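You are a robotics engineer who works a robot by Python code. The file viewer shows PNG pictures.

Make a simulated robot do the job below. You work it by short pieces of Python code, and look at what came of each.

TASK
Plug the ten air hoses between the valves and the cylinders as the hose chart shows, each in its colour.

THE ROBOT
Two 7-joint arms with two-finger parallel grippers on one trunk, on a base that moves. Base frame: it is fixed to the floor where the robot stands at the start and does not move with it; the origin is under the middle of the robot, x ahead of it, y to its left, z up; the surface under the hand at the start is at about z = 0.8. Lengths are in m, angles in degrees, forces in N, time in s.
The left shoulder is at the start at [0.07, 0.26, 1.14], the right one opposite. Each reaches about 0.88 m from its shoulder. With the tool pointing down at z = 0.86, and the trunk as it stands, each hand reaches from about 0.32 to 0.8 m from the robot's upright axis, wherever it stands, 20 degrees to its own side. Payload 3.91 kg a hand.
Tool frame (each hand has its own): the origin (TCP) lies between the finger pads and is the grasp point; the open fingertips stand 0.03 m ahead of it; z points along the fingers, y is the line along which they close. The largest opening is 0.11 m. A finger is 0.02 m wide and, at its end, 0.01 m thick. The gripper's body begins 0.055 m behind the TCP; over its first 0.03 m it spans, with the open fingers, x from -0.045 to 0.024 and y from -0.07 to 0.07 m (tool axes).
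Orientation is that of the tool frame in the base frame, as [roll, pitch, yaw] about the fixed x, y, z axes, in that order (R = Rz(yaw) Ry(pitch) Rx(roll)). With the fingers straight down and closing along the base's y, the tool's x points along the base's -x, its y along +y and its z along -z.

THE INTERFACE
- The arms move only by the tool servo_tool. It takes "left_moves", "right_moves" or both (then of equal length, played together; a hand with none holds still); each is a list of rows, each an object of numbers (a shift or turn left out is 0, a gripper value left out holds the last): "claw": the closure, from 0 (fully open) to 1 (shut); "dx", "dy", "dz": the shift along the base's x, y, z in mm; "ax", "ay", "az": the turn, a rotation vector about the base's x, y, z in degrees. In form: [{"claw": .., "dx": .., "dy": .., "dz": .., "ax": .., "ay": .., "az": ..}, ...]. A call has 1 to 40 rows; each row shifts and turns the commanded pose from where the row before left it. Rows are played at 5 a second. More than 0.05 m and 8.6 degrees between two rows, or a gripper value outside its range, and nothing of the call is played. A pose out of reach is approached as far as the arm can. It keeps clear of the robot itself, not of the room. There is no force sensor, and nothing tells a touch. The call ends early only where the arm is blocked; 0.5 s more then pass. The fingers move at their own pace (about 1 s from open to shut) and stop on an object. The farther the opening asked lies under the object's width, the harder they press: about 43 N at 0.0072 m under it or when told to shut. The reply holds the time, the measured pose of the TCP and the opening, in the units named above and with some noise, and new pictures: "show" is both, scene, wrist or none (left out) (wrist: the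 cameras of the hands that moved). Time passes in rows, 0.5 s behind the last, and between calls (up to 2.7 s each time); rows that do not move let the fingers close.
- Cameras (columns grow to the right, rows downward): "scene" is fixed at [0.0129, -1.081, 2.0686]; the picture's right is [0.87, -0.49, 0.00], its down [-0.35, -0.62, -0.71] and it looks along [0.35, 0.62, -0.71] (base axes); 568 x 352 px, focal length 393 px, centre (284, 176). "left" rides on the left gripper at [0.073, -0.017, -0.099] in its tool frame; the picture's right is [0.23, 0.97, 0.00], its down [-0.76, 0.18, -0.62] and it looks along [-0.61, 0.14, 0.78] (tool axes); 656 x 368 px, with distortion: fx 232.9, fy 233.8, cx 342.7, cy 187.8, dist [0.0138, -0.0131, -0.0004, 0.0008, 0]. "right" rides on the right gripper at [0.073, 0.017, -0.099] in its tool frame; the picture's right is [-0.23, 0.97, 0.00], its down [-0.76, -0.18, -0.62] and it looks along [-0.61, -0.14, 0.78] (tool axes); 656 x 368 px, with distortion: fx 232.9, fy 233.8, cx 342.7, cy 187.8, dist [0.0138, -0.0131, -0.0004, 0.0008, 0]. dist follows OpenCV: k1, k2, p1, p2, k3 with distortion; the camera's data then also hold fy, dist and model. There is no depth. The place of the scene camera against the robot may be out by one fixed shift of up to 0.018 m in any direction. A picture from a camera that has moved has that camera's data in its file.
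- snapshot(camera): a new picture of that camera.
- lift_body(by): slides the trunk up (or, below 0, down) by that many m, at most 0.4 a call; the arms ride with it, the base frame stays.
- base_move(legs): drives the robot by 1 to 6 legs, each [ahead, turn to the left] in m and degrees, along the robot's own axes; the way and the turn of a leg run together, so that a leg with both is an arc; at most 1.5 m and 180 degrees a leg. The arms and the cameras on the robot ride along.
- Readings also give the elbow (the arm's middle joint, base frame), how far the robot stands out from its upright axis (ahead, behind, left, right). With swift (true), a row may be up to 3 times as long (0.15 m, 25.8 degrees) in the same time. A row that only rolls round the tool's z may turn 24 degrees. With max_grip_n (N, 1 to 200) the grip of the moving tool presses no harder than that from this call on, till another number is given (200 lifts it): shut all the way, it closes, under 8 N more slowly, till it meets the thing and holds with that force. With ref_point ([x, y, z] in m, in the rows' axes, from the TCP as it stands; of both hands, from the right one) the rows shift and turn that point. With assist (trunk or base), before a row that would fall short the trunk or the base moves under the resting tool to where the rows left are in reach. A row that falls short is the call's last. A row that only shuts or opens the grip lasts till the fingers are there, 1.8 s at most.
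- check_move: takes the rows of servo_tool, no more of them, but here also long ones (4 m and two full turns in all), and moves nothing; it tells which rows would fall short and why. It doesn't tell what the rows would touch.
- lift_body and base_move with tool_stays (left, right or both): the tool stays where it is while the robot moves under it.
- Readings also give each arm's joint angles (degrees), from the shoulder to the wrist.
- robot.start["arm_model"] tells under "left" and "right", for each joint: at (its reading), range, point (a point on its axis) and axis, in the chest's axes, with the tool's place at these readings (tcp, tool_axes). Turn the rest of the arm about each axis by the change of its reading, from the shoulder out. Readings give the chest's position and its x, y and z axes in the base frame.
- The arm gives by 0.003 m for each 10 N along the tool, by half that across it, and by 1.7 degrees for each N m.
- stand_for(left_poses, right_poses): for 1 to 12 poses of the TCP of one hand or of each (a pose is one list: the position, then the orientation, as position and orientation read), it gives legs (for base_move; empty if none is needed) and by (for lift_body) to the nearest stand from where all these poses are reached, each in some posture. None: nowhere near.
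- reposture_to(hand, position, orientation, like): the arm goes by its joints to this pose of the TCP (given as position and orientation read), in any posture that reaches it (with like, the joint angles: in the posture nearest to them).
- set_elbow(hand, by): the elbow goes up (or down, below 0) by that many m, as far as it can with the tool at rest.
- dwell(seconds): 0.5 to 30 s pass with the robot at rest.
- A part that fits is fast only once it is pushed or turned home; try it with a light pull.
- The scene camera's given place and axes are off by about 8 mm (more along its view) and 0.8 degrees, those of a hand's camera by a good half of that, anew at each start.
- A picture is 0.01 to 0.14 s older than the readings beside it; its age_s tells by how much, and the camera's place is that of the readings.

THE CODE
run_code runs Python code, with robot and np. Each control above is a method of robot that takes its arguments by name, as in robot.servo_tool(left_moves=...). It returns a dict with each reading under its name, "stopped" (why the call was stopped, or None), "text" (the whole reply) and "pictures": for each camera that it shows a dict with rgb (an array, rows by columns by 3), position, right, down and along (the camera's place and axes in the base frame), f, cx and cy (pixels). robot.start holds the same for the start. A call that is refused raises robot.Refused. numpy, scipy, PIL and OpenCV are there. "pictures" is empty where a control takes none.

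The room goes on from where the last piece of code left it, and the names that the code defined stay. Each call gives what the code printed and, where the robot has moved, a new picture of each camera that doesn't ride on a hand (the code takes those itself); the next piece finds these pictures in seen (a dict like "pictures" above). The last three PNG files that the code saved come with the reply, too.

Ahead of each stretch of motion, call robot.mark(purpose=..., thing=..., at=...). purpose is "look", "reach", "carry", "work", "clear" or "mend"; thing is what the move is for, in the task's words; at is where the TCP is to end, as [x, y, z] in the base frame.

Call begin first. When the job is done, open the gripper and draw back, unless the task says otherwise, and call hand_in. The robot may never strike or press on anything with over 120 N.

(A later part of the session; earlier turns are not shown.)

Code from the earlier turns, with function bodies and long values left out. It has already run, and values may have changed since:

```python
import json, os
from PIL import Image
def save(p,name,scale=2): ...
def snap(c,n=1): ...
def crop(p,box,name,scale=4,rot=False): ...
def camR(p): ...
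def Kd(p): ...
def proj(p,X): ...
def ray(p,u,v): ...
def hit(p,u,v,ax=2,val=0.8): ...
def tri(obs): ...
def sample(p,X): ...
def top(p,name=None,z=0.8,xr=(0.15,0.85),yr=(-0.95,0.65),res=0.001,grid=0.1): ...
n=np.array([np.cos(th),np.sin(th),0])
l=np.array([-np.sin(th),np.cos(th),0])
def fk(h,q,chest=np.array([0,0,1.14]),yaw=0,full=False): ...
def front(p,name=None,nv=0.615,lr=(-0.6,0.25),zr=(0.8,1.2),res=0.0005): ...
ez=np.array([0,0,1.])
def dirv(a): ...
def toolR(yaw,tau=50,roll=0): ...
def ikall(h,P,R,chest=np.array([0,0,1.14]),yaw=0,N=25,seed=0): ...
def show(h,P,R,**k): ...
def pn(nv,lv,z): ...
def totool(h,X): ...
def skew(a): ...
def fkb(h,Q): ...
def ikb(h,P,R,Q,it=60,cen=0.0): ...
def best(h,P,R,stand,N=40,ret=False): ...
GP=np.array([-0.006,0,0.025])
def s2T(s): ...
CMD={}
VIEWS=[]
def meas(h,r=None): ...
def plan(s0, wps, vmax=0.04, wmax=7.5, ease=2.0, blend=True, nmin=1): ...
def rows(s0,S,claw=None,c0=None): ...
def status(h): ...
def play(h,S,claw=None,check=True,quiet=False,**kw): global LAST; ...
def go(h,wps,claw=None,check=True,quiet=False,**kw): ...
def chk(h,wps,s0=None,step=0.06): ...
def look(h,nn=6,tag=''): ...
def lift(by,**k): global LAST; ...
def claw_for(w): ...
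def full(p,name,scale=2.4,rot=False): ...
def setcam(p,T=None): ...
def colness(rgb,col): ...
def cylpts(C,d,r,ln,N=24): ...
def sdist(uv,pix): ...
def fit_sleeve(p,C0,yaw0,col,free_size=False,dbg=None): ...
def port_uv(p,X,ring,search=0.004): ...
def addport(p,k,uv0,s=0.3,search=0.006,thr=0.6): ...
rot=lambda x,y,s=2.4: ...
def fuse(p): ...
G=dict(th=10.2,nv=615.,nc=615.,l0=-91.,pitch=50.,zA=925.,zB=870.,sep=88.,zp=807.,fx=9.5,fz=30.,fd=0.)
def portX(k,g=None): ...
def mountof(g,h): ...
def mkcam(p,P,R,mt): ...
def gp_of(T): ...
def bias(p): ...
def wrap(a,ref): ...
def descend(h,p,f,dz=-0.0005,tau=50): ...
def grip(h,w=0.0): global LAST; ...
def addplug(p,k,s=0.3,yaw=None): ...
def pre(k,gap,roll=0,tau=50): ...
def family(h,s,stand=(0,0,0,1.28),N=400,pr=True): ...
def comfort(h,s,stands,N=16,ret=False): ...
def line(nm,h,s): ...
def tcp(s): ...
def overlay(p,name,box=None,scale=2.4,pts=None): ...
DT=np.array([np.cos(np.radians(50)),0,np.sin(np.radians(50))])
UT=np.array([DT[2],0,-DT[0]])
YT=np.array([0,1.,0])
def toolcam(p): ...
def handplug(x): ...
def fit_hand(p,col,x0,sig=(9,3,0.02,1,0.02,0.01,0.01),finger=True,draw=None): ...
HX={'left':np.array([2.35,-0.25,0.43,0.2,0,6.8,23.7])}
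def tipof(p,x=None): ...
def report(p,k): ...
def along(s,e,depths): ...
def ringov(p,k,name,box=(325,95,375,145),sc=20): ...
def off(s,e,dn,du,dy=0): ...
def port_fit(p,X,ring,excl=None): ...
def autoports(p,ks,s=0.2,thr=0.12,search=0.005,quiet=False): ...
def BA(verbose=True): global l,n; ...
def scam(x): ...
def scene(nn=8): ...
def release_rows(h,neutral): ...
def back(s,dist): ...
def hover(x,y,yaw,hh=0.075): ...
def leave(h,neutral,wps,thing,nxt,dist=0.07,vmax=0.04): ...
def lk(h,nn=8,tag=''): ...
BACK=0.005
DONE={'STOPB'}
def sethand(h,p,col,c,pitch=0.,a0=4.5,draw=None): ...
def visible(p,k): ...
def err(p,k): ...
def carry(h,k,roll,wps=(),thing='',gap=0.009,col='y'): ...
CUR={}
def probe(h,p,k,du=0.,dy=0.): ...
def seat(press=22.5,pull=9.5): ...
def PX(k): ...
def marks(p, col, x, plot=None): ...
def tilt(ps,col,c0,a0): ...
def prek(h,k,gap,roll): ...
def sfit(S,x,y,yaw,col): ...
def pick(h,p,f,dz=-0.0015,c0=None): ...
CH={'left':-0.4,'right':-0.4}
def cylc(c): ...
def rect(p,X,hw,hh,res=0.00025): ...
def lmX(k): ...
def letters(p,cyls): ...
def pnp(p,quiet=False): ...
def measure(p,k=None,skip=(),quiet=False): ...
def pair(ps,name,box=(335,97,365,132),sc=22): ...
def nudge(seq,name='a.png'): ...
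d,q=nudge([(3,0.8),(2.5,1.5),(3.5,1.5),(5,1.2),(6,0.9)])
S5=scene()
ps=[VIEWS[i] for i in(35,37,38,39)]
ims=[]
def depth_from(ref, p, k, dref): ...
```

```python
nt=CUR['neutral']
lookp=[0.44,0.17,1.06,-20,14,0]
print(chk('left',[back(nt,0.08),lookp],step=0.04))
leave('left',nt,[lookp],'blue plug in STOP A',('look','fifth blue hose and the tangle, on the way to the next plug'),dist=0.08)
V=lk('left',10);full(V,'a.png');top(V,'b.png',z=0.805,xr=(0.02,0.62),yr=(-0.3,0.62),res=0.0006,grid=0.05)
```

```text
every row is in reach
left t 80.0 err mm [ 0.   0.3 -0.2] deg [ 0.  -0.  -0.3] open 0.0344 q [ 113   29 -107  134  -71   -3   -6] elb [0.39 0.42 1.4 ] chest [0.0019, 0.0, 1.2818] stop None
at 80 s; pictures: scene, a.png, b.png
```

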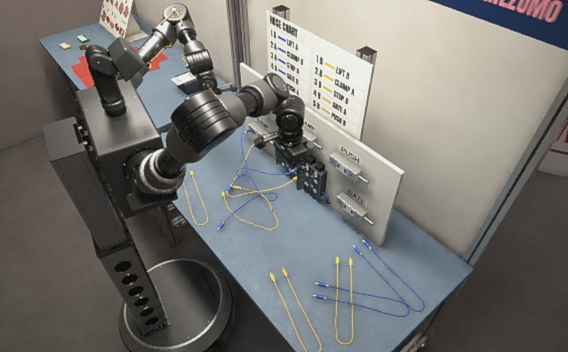

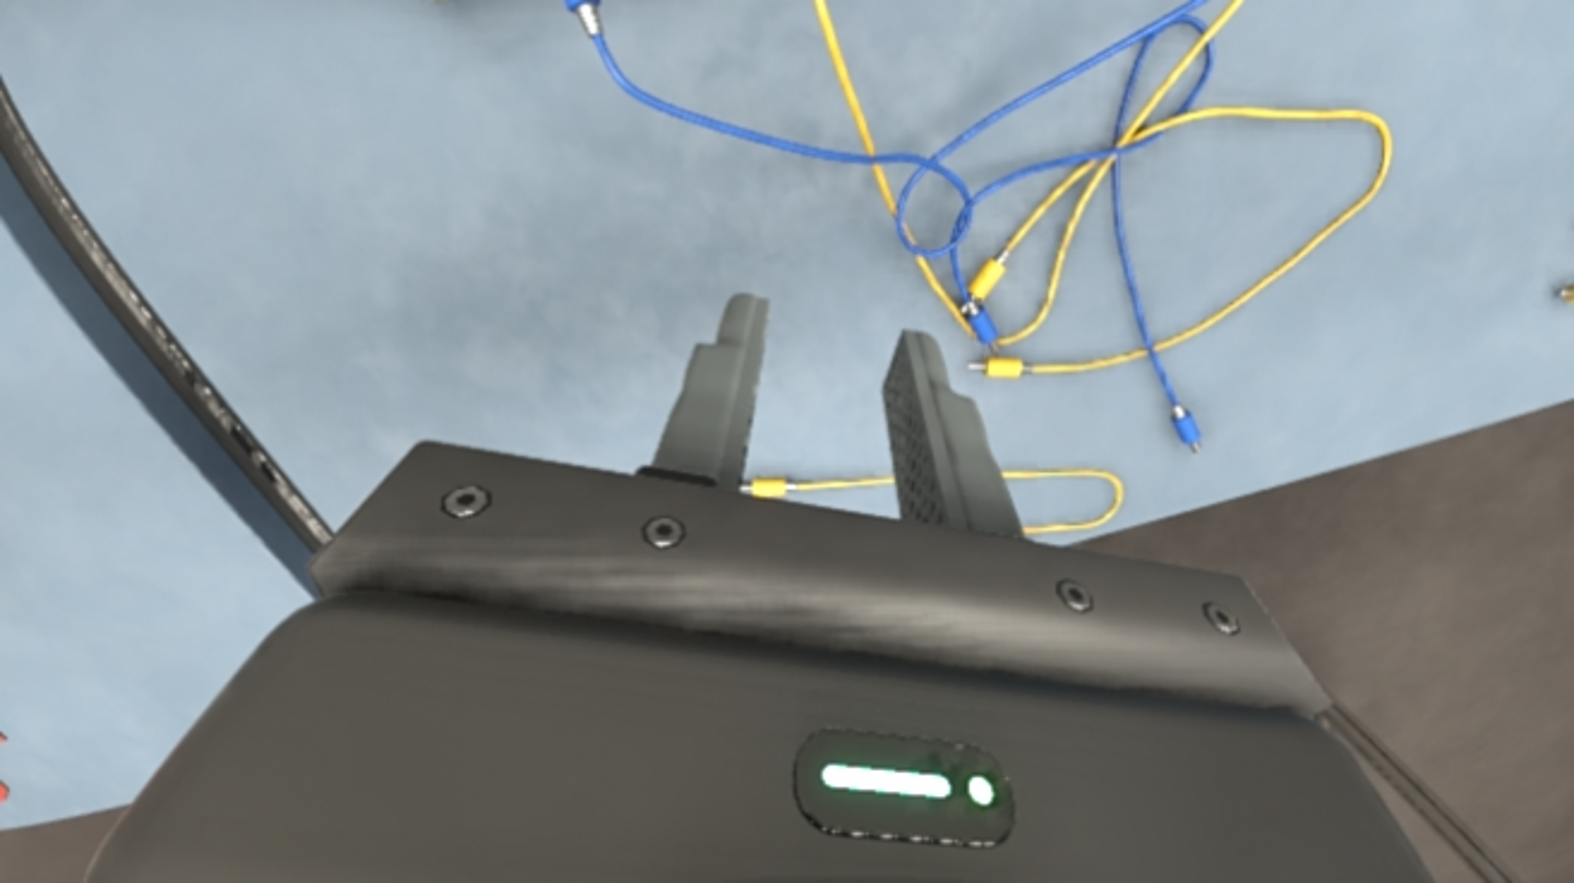

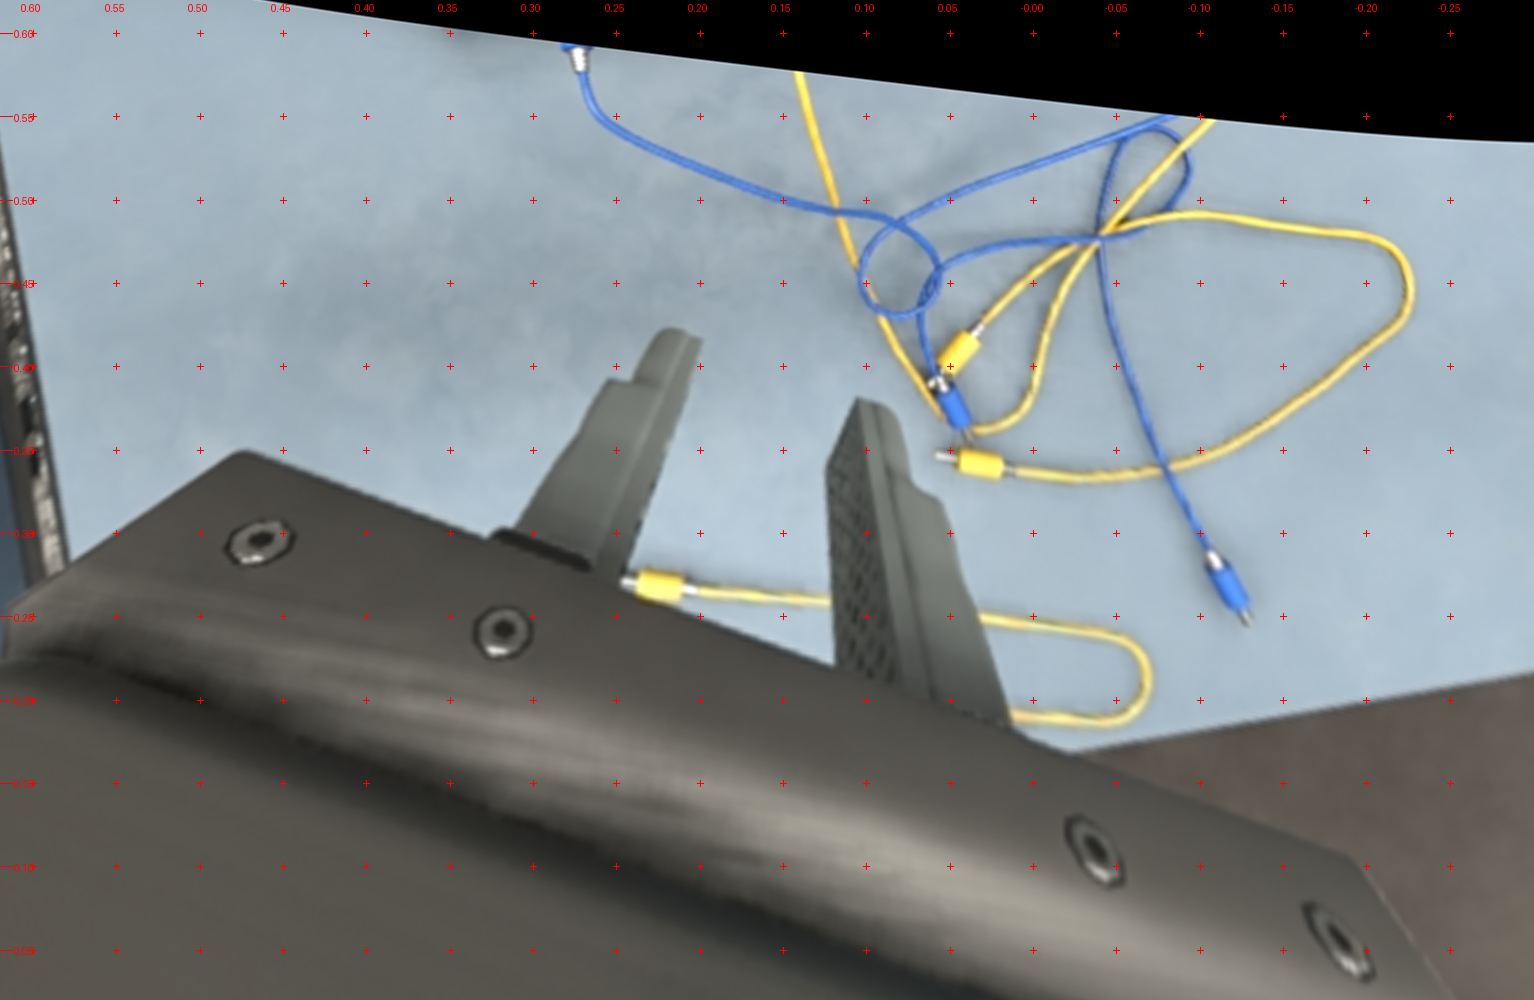

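```python
VT=lk('left',25)
crop(VT,(365,0,525,165),'a.png',9)
crop(VT,(440,0,520,90),'b.png',14)
```

```text
at 80 s; pictures: a.png, b.png
```

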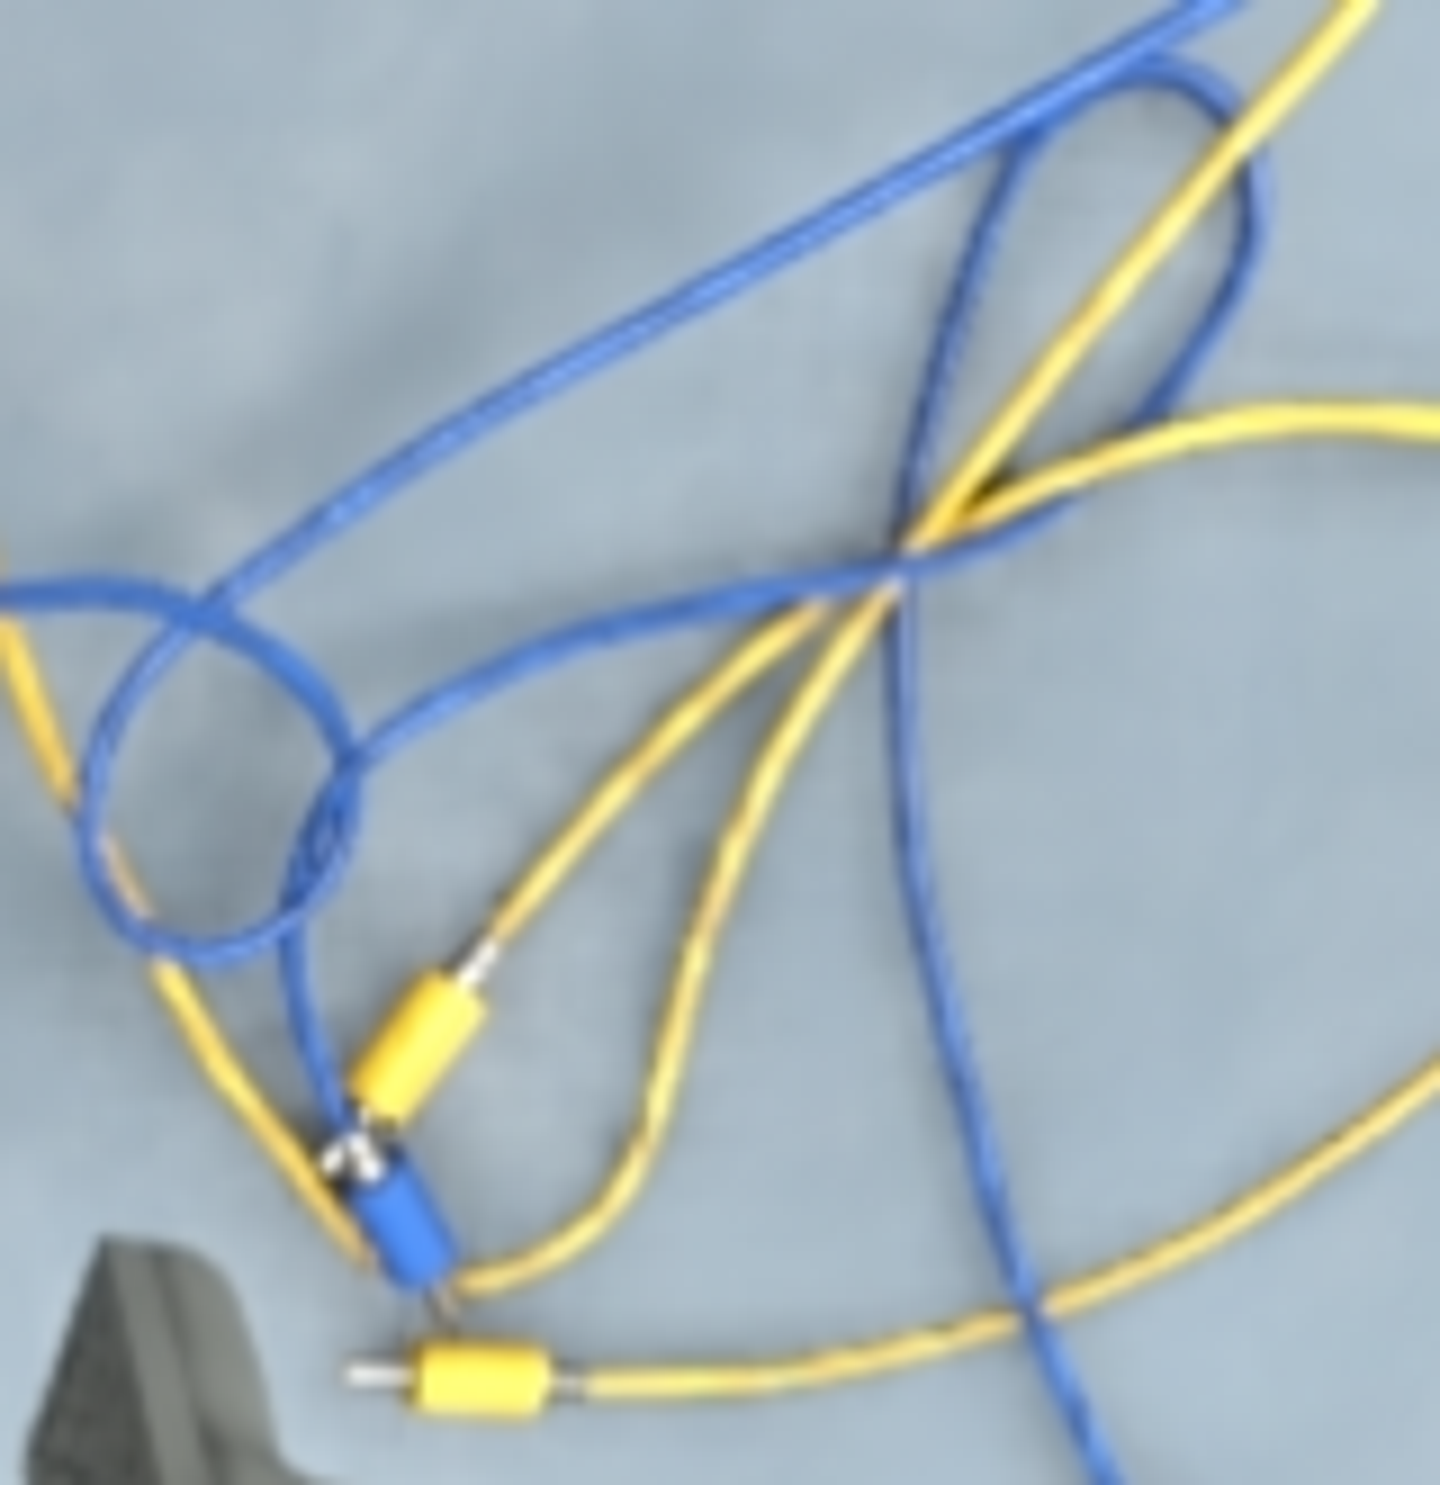

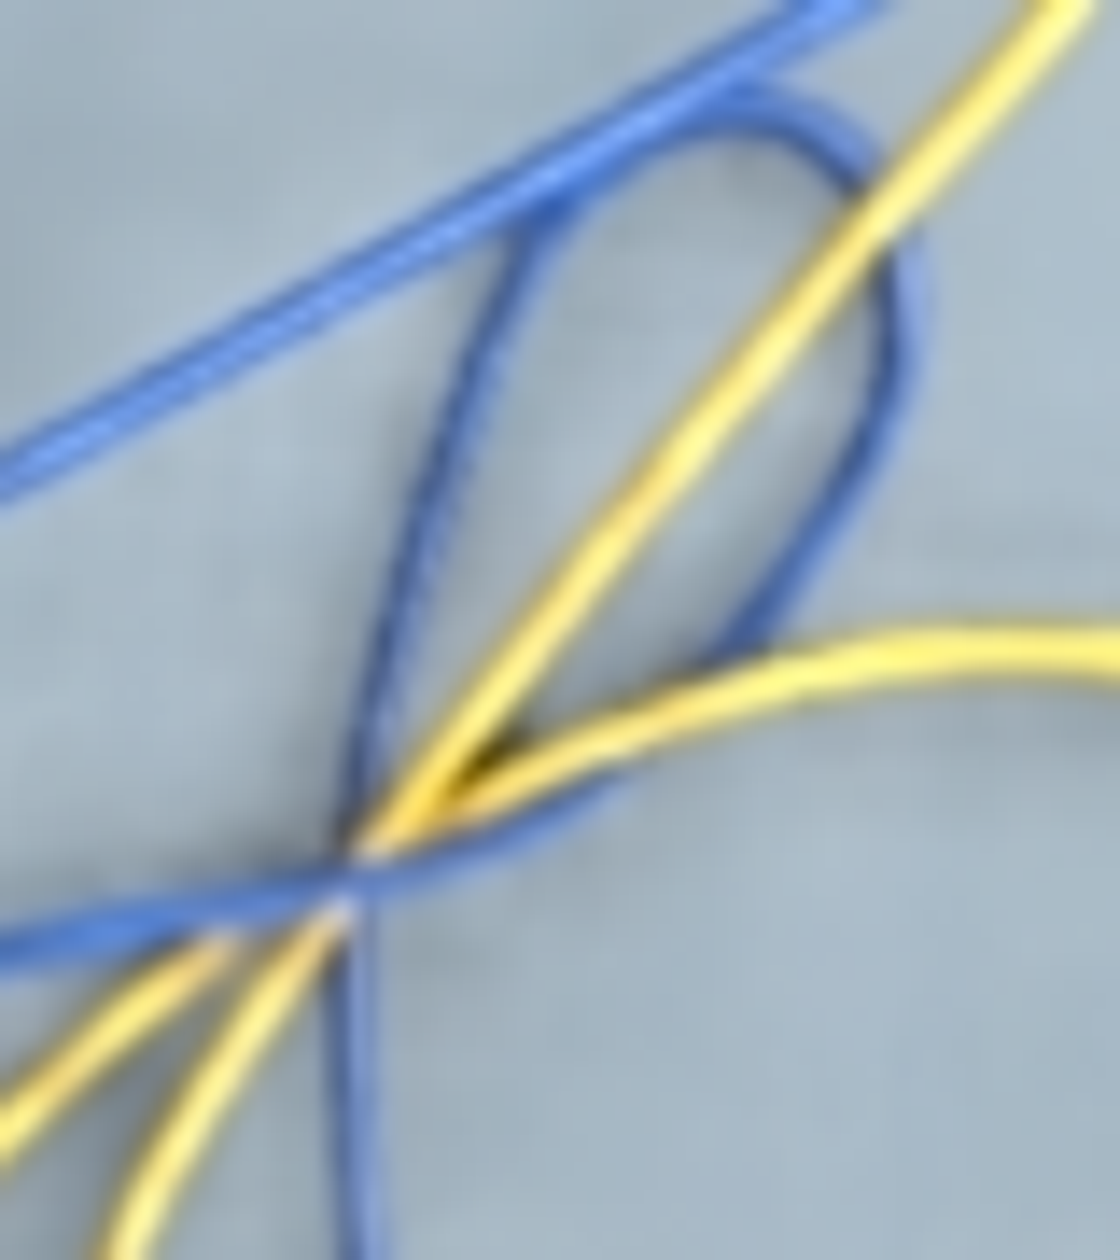

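```python
f=fit_sleeve(VT,[0.268,-0.117,G['zp']/1e3],-150,'b');print(f);X=f['C'];yw=f['yaw']
stands=[(0,0,0,z) for z in(1.14,1.2,1.28,1.36)]
print(comfort('left',hover(X[0],X[1],yw,0),stands,40,True))
print(comfort('right',hover(X[0],X[1],yw,0),stands,40,True))
print(chk('left',[[0.36,0.0,1.0,-90,35,0],hover(X[0],X[1],yw),hover(X[0],X[1],yw,0),hover(X[0],X[1],yw,0.13),[0.45,0,0.99,-50,50,-15],[*(portX('1A')-n*0.09+ez*0.04),10,50,-40],pre('1A',0.03,-40),pre('1A',-0.02,-40)],step=0.04))
```

```text
{'C': array([ 0.2678, -0.1171,  0.8063]), 'yaw': np.float64(-152.3555900636308), 'r': np.float64(0.006421008742284105), 'ln': np.float64(0.017350437363612185), 'uv': array([494.585 , 178.6139]), 'rms': np.float64(0.14362554602414193)}
(array([23.2721, 21.1978, 16.9492, 11.1685]), array([[  74.6313,    0.2721,  -94.4277,   93.8537,  -59.9578,   27.1861, -145.7236],
       [  74.4041,   -1.8022, -106.8145,   88.2342,  -49.1201,   29.1681, -149.0059],
       [  69.9688,   -6.0508, -118.2126,   76.7657,  -40.6693,   32.5739, -154.5933],
       [  62.7552,  -11.8315, -128.4313,   60.0047,  -34.2806,   39.357 , -159.8416]]))
(array([11.5135, 10.6731, 10.8501,  5.6938]), array([[  93.9805,   -3.4778, -122.0672,  102.496 ,  -72.4865,   45.4852,  160.3884],
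       [  92.6021,   -9.7063, -136.3269,   97.0166,  -57.689 ,   45.7883,  160.9922],
       [  76.8255,   -9.2617, -132.3745,   80.4165,  -73.1499,   37.7005,  147.2812],
       [  64.0337,  -14.0419, -136.7146,   57.2906,  -78.3062,   35.939 ,  132.6358]]))
every row is in reach
at 80 s; pictures: scene
```

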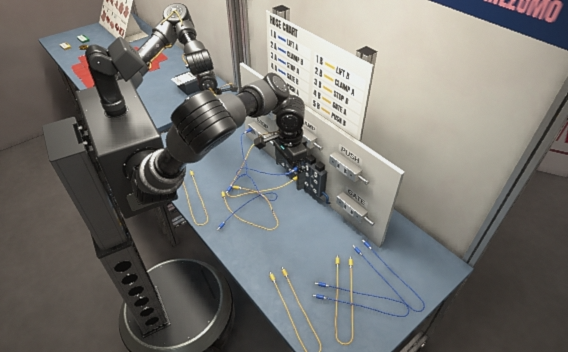

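```python
robot.mark(purpose='reach',thing='blue hose for 1 A - LIFT A',at=tcp(hover(X[0],X[1],yw,0)))
go('left',[[0.36,0.0,1.0,-90,35,0],hover(X[0],X[1],yw)])
V=lk('left');full(V,'b.png')
f=fit_sleeve(V,[X[0],X[1],G['zp']/1e3],yw,'b');f['col']='b';print(f)
```

```text
left t 84.7 err mm [ 3.3 -0.9 -0.1] deg [0.17 0.09 0.13] open 0.0344 q [  75   -2 -110   87  -46   30 -149] elb [0.43 0.21 1.18] chest [0.0018, -0.0003, 1.2818] stop None
{'C': array([ 0.2712, -0.1162,  0.8063]), 'yaw': np.float64(-150.9578136992647), 'r': np.float64(0.006649760864984236), 'ln': np.float64(0.022702066046801545), 'uv': array([332.5867, 165.4703]), 'rms': np.float64(0.06371855999621512), 'col': 'b'}
at 85 s; pictures: scene, b.png
```

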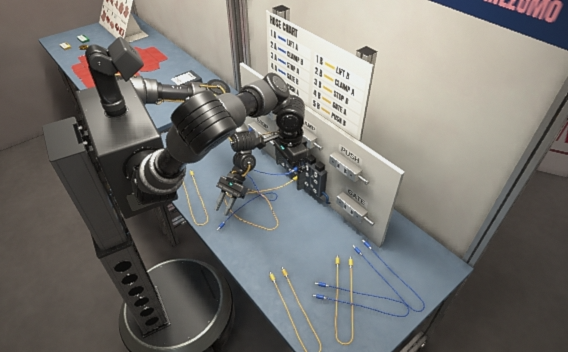

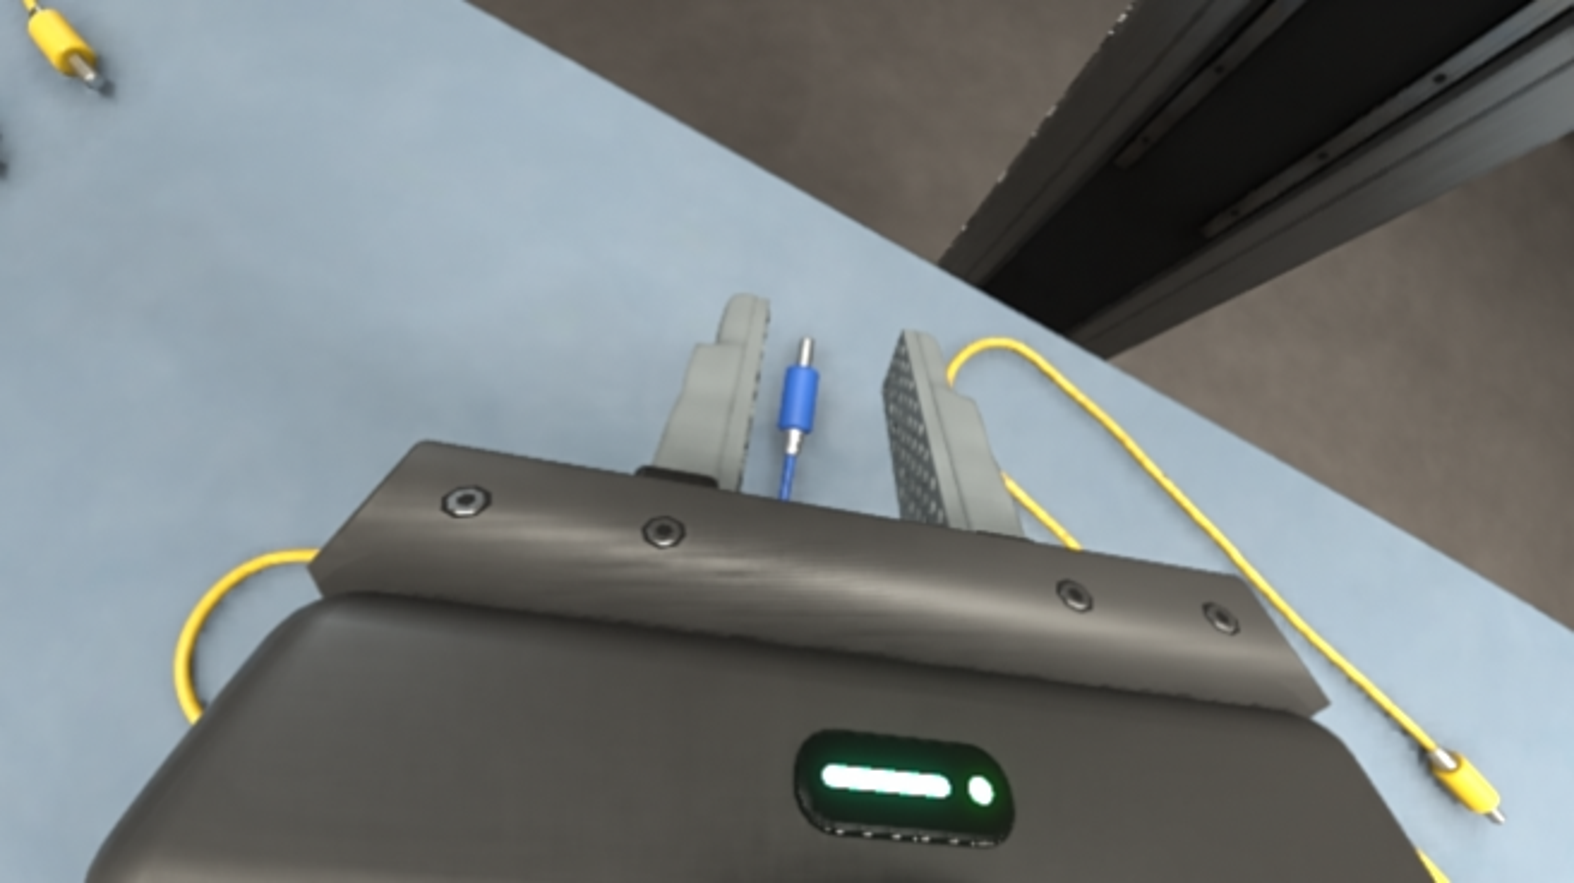

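```python
def pick(h,p,f,dz=-0.0015,c0=None,show=True):
    yaw=wrap(f['yaw'],CMD[h][3]);b=bias(p)*0.85;b[2]=np.clip(b[2]*0.6,-0.001,0.0004);tg=f['C']-dirv(yaw)*BACK+ez*dz-b
    S=plan(CMD[h],[[*(tg+ez*0.028),yaw,50,0],[*(tg+ez*0.003),yaw,50,0]],vmax=0.022);S=np.r_[S,[[*tg,yaw,50,0]]]
    if not play(h,S): return None
    a=lk(h,8,'down');grip(h);b=lk(h,8,'grip')
    col=f['col'];P,R=b['Tf'];v=R.T@(f['C']-P)-GP;x0=np.array([v@DT,v@YT,v@UT])*1e3;print('from readings',x0.round(2))
    x=tilt([a,b],col,CH[h] if c0 is None else c0,x0[0]);sethand(h,b,col,x[2],x[4],x[0],draw='a.png')
    crop(a,(300,90,390,195),'b.png',5);im=Image.new('RGB',(900,525));im.paste(Image.open('b.png'),(0,0));im.paste(Image.open('a.png').resize((450,525),Image.LANCZOS),(450,0));im.save('a.png');os.remove('b.png')
    return a,b
Va,Vb=pick('left',V,f)
```

```text
left t 86.3 err mm [ 1.5 -1.4  2.2] deg [-0.21  0.11  0.11] open 0.0344 q [  68   -5 -116   78  -42   30 -155] elb [0.41 0.2  1.13] chest [0.0017, -0.0003, 1.2819] stop None
left t 87.1 err mm [ 0.4 -0.3  1.5] deg [-0.2   0.23  0.03] open 0.0118 q [  68   -5 -116   78  -43   30 -155] elb [0.41 0.2  1.13] chest [0.0014, 0.0, 1.2818] stop None
from readings [ 4.05 -0.96  0.69]
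tilt [-1.95 -1.61] a [3.99 4.46]
hand [ 4.08 -0.14 -0.03  0.35 -1.78  6.95 23.98] 0.069
at 87 s; pictures: scene, a.png
```

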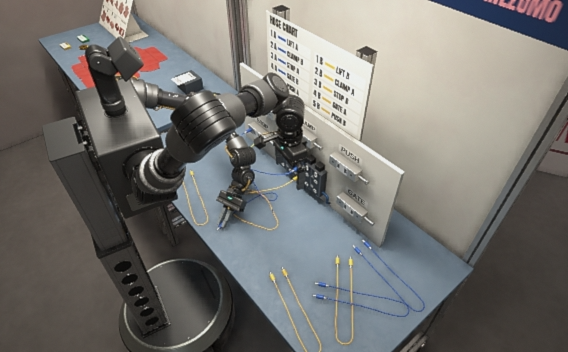

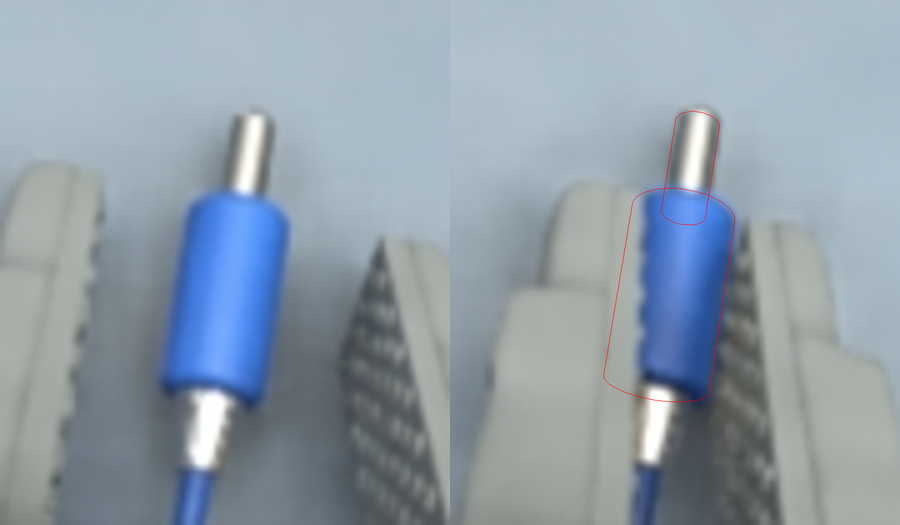

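```python
def carry(h,k,roll,wps=(),thing='',gap=0.009,col='y',above=0.0,g2=0.07):
    robot.mark(purpose='carry',thing=thing or f'hose plug to {k}',at=tcp(prek(h,k,0,roll)))
    w=[prek(h,k,g2,roll)+[0,0,above,0,0,0]]+([prek(h,k,0.042,roll)] if above else [])
    S=plan(CMD[h],list(wps)+w+[prek(h,k,gap+0.012,roll)],vmax=0.035)
    S=np.r_[S,[prek(h,k,gap+0.006,roll),prek(h,k,gap+0.002,roll),prek(h,k,gap,roll)]]
    if len(S)>40:
        t=chk(h,list(wps)+w+[prek(h,k,-0.02,roll)],step=0.04)
        if 'every row' not in t: print(t);return None
    if not play(h,S): return None
    p=lk(h,10,'pre '+k);measure(p);x=HX[h];sethand(h,p,col,x[2],x[4],x[0]);err(p,k)
    overlay(p,'a.png',scale=2);bx=(325,85,375,145) if h=='left' else (312,85,362,145);ringov(p,k,'b.png',bx,10)
    return p
c=CMD['left'].copy()
V2=carry('left','1A',-40,[c+[0.015,0.008,0.12,8,0,0],[0.43,-0.01,0.98,-50,51,-15]],'blue hose plug to valve 1 A',col='b',above=0.04,g2=0.06)
S5=scene();crop(S5,(190,120,320,250),'c.png',7)
```

```text
left t 93.8 err mm [ 0.3 -1.2 -0.1] deg [ 0.1  -0.19  0.14] open 0.0118 q [  61   21 -105  106   24  -70  -62] elb [0.39 0.37 1.1 ] chest [0.0004, -0.0012, 1.2781] stop None
45 ['1A[-0.2  1.2]q0.06r3.64', '1B[-0.1  1. ]q0.06r3.57', '2A[-0.2  0.9]q0.05r3.56', '4A[-0.2  0.5]q0.07r3.37']
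   pnp e [ 0.58  0.4   0.28  0.01 -0.01 -0.02] n 4 rms 0.23 sd_u 0.29
hand [ 3.92  0.11 -0.03  1.36 -1.78  6.95 24.23] 0.062
1A port-tip n 8.77 u 0.89 y -0.68 | axis l -0.93 z 1.06
at 94 s; pictures: scene, a.png, b.png, c.png
```

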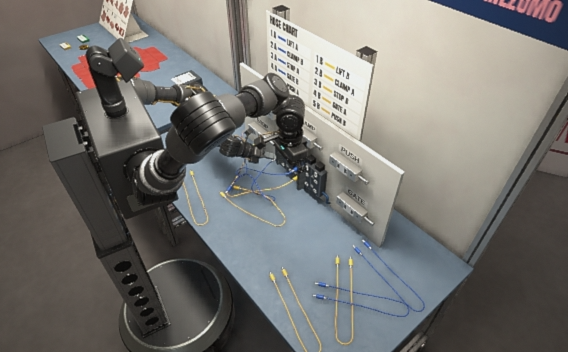

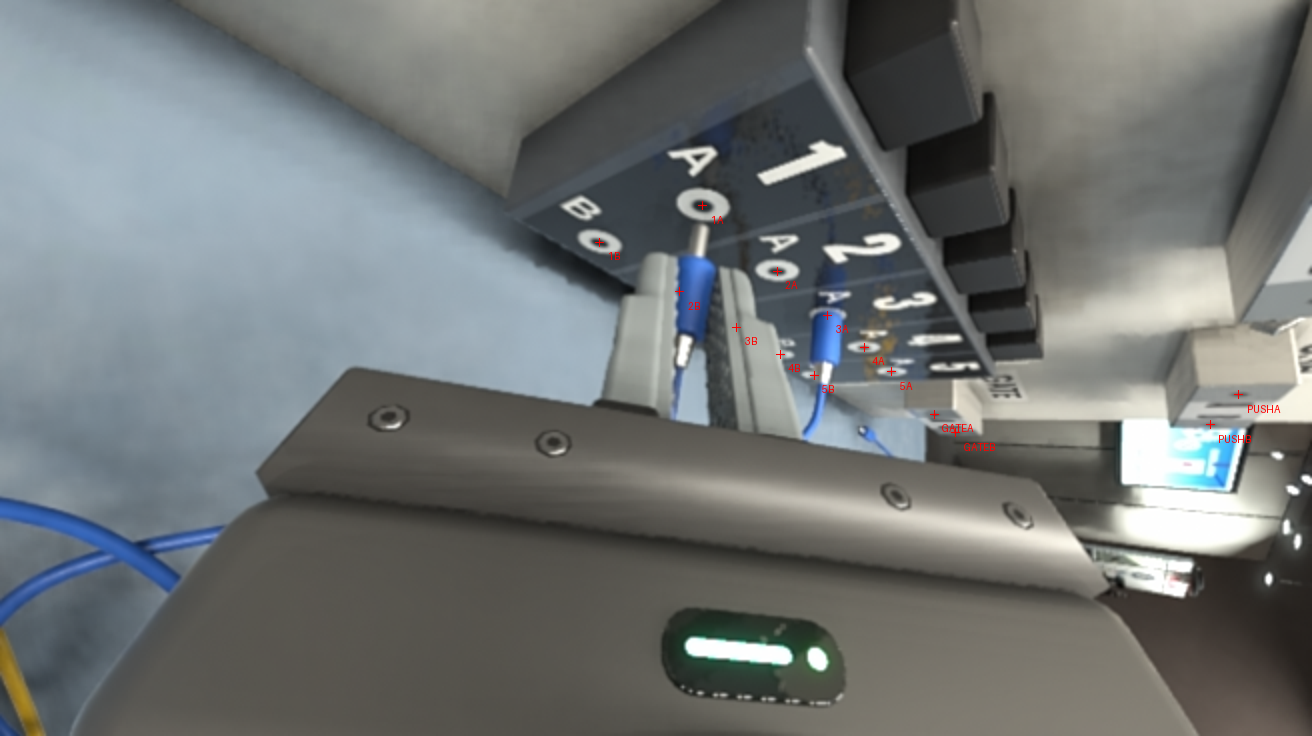

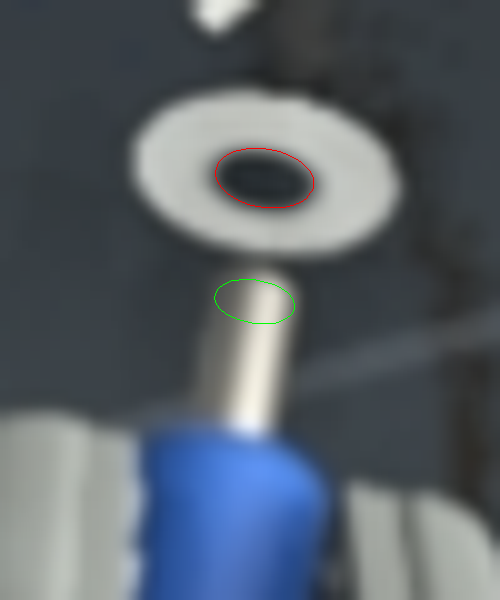

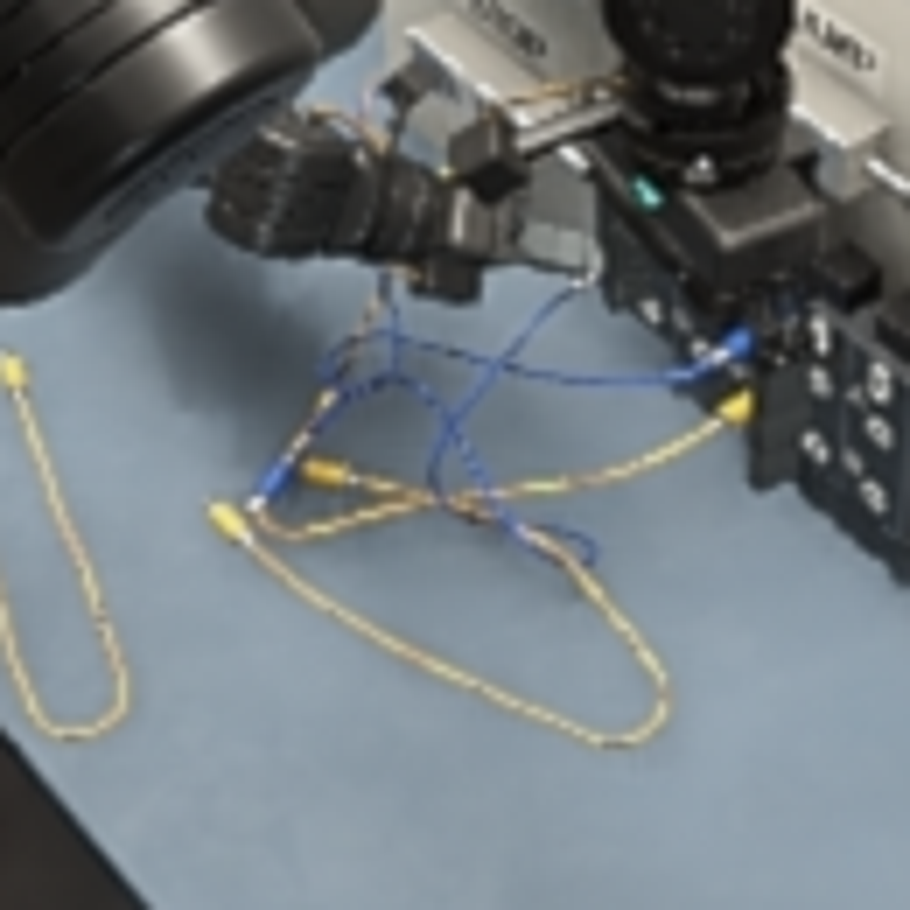

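```python
def sethand(h,p,col,c,pitch=0.,a0=4.5,draw=None):
    x,q=fit_hand(p,col,[a0,0.05,c,0.2,pitch,6.95,23.9],sig=(9,0.3,0.02,0.25,0.02,0.08,0.3),draw=draw)
    if col=='b': x[0]+=0.35
    HX[h]=x;print('hand',x.round(2),round(q,3));return x
def seat(press=22.5,pull=8.7):
    s,e,k,du,dy,h=[CUR[a] for a in('s','e','k','du','dy','h')]
    play(h,[off(s,e,d,du,dy) for d in(8,12,16,19.5,press,press)],check=False,quiet=True)
    a=lk(h,5,'press '+k);measure(a,skip=[k],quiet=True);d1=-err(a,k)@n*1e3
    play(h,[off(s,e,d,du,dy) for d in(17,12.5,pull,pull)],check=False)
    b=lk(h,5,'pull '+k);measure(b,skip=[k],quiet=True);d2=-err(b,k)@n*1e3
    CUR['neutral']=off(s,e,13.2,du,dy);bx=(322,85,372,160) if h=='left' else (312,85,362,160)
    ims=[np.array(Image.fromarray(np.clip(p['rgb'][bx[1]:bx[3],bx[0]:bx[2]],0,255).astype(np.uint8)).resize((350,525),Image.BICUBIC)) for p in(CUR['q'],a,b)]
    Image.fromarray(np.hstack(ims)).save('c.png')
    ok=d1>12.5 and d2>d1-0.9 and d2>12.3
    if ok: DONE.add(k)
    print('depth pressed %.2f pulled %.2f'%(d1,d2),'HOLDS' if ok else 'NOT HOME');return ok
def probe(h,p,k,du=0.4,dy=0.):
    e=err(p,k);s=CMD[h].copy();CUR.update(s=s,e=e,k=k,du=du,dy=dy,h=h);g=e@n*1e3
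    robot.mark(purpose='work',thing=f'press hose plug into {k}',at=tcp(off(s,e,14,du,dy)))
    ds=[d for d in(-9,-6,-3.5,-1.5) if d>-g+1.5]+[0,1.5,3.2,5]
    play(h,[off(s,e,d,du,dy) for d in ds],check=False)
    q=lk(h,8,'probe '+k);measure(q,skip=[k],quiet=True);e2=err(q,k);CUR['q']=q
    return -e2@n*1e3,q
def insert(h,p,k,**kw):
    global q
    d,q=probe(h,p,k,**kw)
    if d>2.4: return seat()
    pair([p,q],'c.png',(335,97,365,132) if h=='left' else (322,97,352,132));print('NOT ENTERED',d);return False
x=HX['left'];sethand('left',V2,'b',x[2],x[4],x[0])
insert('left',V2,'1A')
```

```text
hand [ 4.3   0.12 -0.03  0.81 -1.78  6.95 24.2 ] 0.066
1A port-tip n 8.39 u 0.87 y -0.44 | axis l -0.51 z 0.71
left t 95.3 err mm [-2.6 -2.1 -1.4] deg [ 0.15  0.18 -0.12] open 0.0118 q [  60   22 -100  104   18  -68  -60] elb [0.38 0.37 1.09] chest [0.0002, -0.0008, 1.2781] stop None
   pnp e [ 0.84  0.25 -0.08  0.01 -0.    0.03] n 2 rms 0.18 sd_u 0.4
1A port-tip n -3.23 u 0.22 y 0.25 | axis l -0.70 z 0.35
   pnp e [-0.17  0.15 -0.12  0.    0.   -0.  ] n 2 rms 0.05 sd_u 0.38
1A port-tip n -12.98 u 0.11 y 0.14 | axis l -1.09 z -0.06
left t 97.6 err mm [ 4.8 -0.3 -0.6] deg [ 0.13 -0.01  0.06] open 0.0118 q [ 59  22 -99 103  17 -67 -60] elb [0.38 0.37 1.09] chest [0.0022, -0.001, 1.279] stop None
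   pnp e [-0.35  0.33 -0.17 -0.01  0.01  0.01] n 2 rms 0.14 sd_u 0.4
1A port-tip n -12.91 u -0.20 y 0.25 | axis l -0.52 z 0.51
depth pressed 12.98 pulled 12.91 HOLDS
at 98 s; pictures: scene, c.png
```

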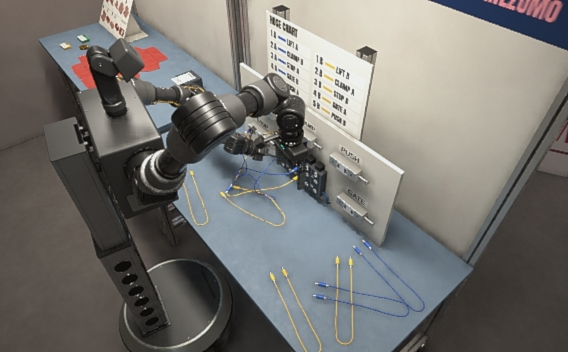

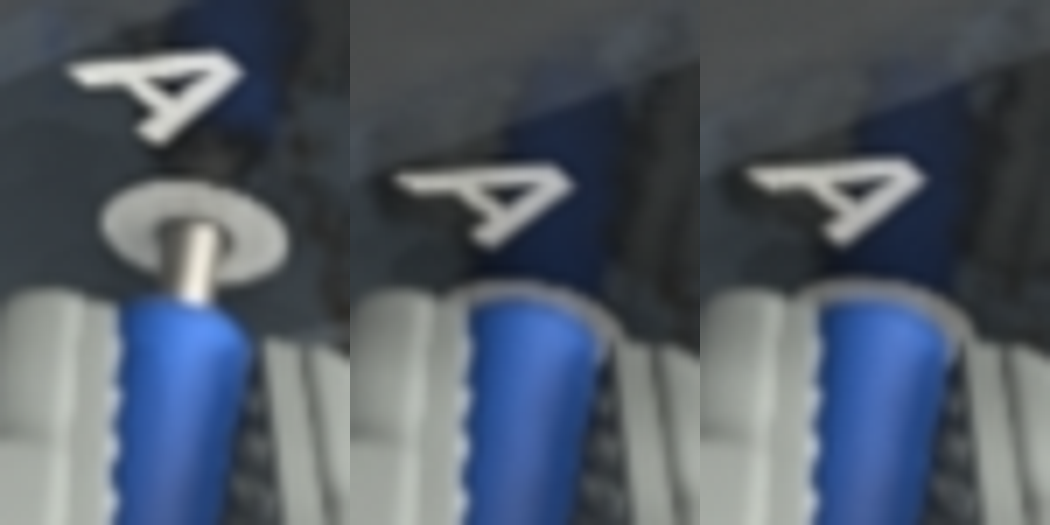

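```python
nt=CUR['neutral']
park=[0.39,0.44,1.04,-85,12,0]
print(chk('left',[back(nt,0.09),[0.46,0.22,1.05,-30,35,-15],park],step=0.04))
OPEN=0.030
leave('left',nt,[[0.46,0.22,1.05,-30,35,-15],park],'blue plug in 1 A',('look','fifth blue hose, in the hidden left corner'),dist=0.09)
V=lk('left',10);full(V,'a.png')
S5=scene();top(S5,'b.png',z=0.805,xr=(0.12,0.62),yr=(-0.35,0.35),res=0.0006,grid=0.05)
```

```text
every row is in reach
left t 103.4 err mm [ 0.5 -1.2 -0.8] deg [-0.2  -0.02 -0.2 ] open 0.0299 q [ 109   76 -102  121  -84   15 -129] elb [0.19 0.62 1.31] chest [0.0001, 0.0007, 1.2784] stop None
at 103 s; pictures: scene, a.png, b.png
```

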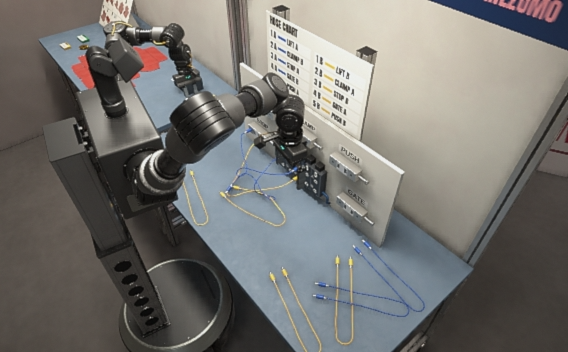

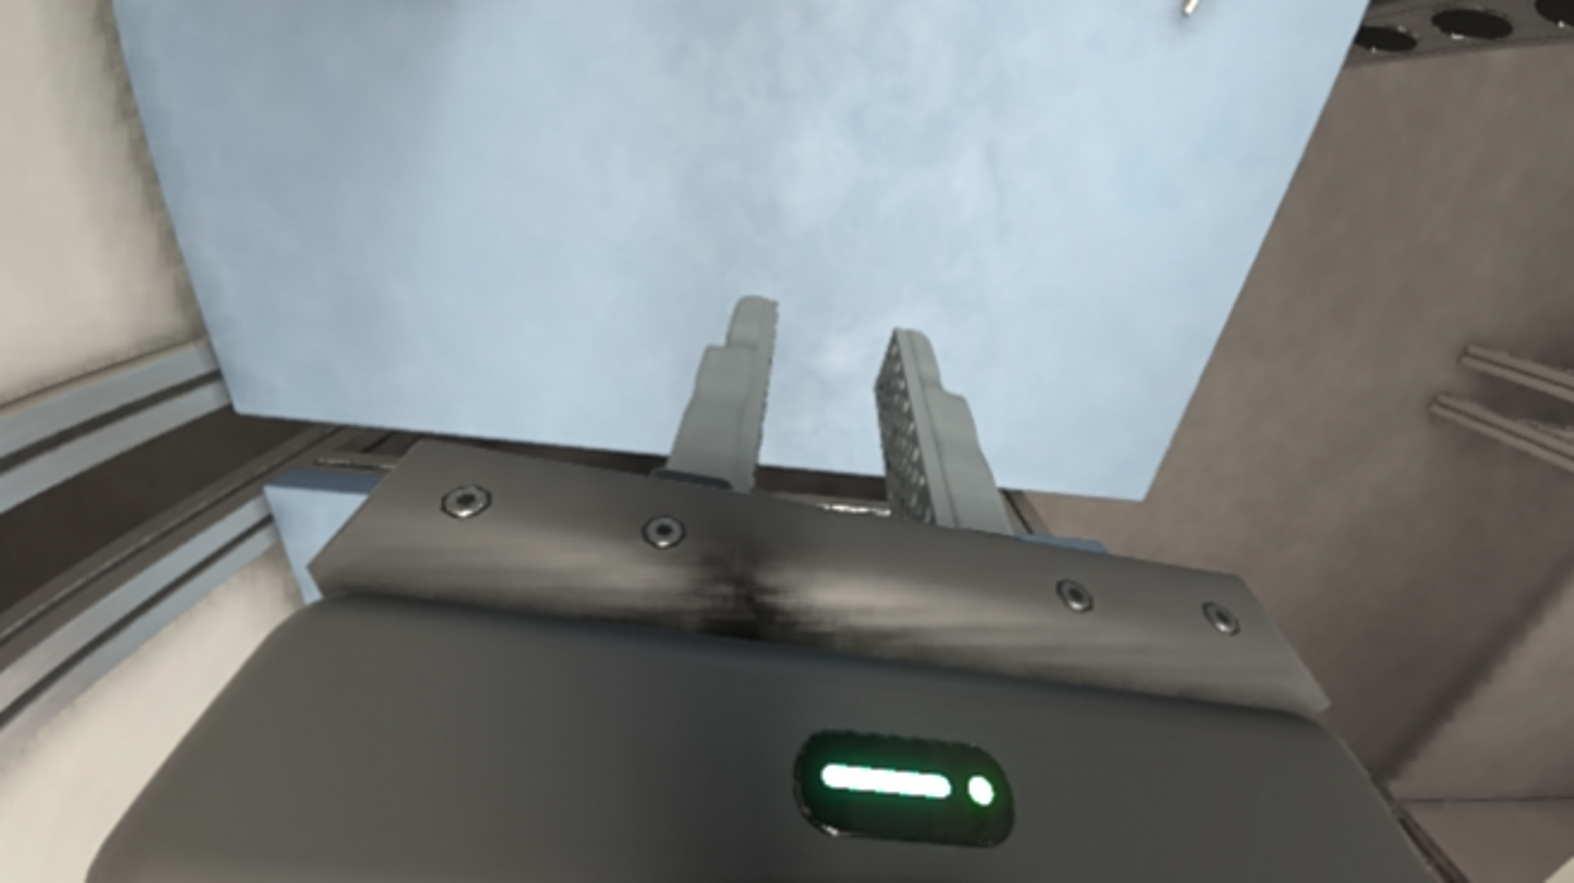

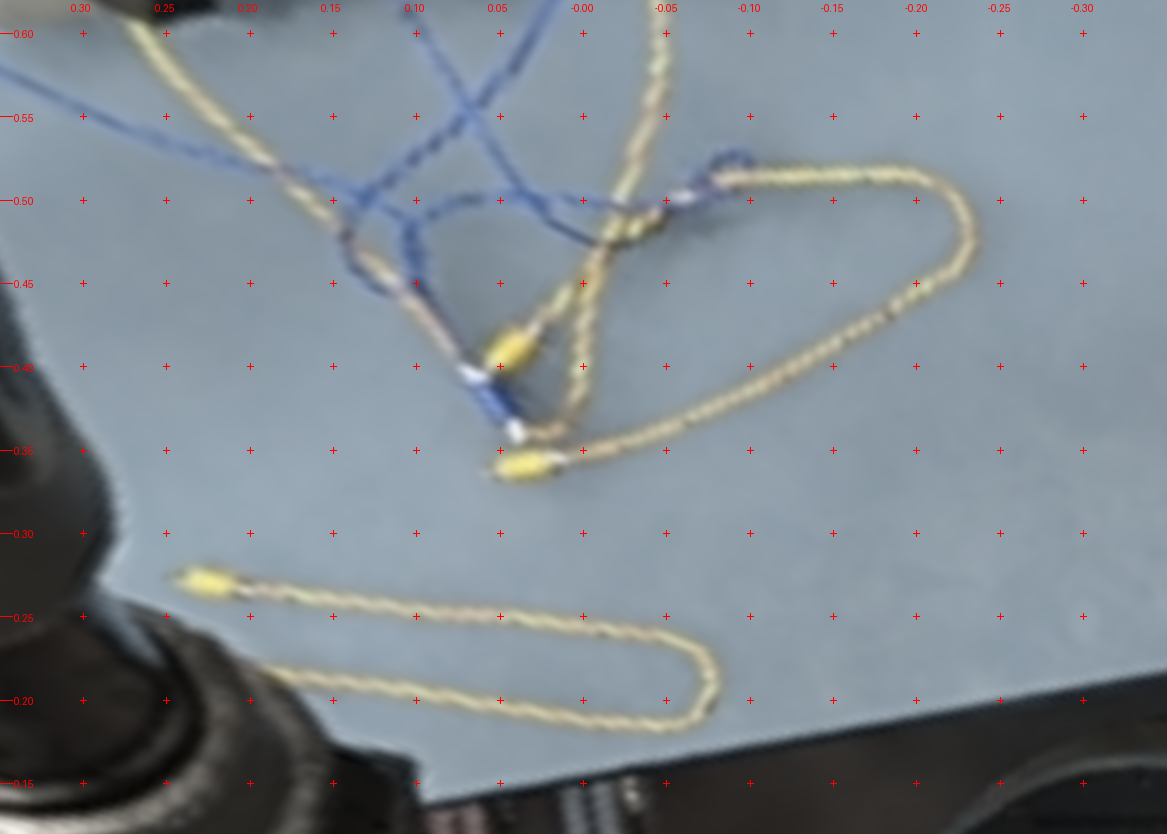

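```python
S6=scene(30)
def bright(p,box,name,sc,g=0.5):
    q_=dict(p);q_['rgb']=255*(np.clip(p['rgb'],0,255)/255)**g;crop(q_,box,name,sc)
bright(S6,(60,170,330,352),'a.png',5)
bright(S6,(340,160,568,352),'b.png',5,0.7)
Rr=lk('right',10);bright(Rr,(0,0,656,368),'c.png',2.4,0.7)
```

```text
at 103 s; pictures: a.png, b.png, c.png
```

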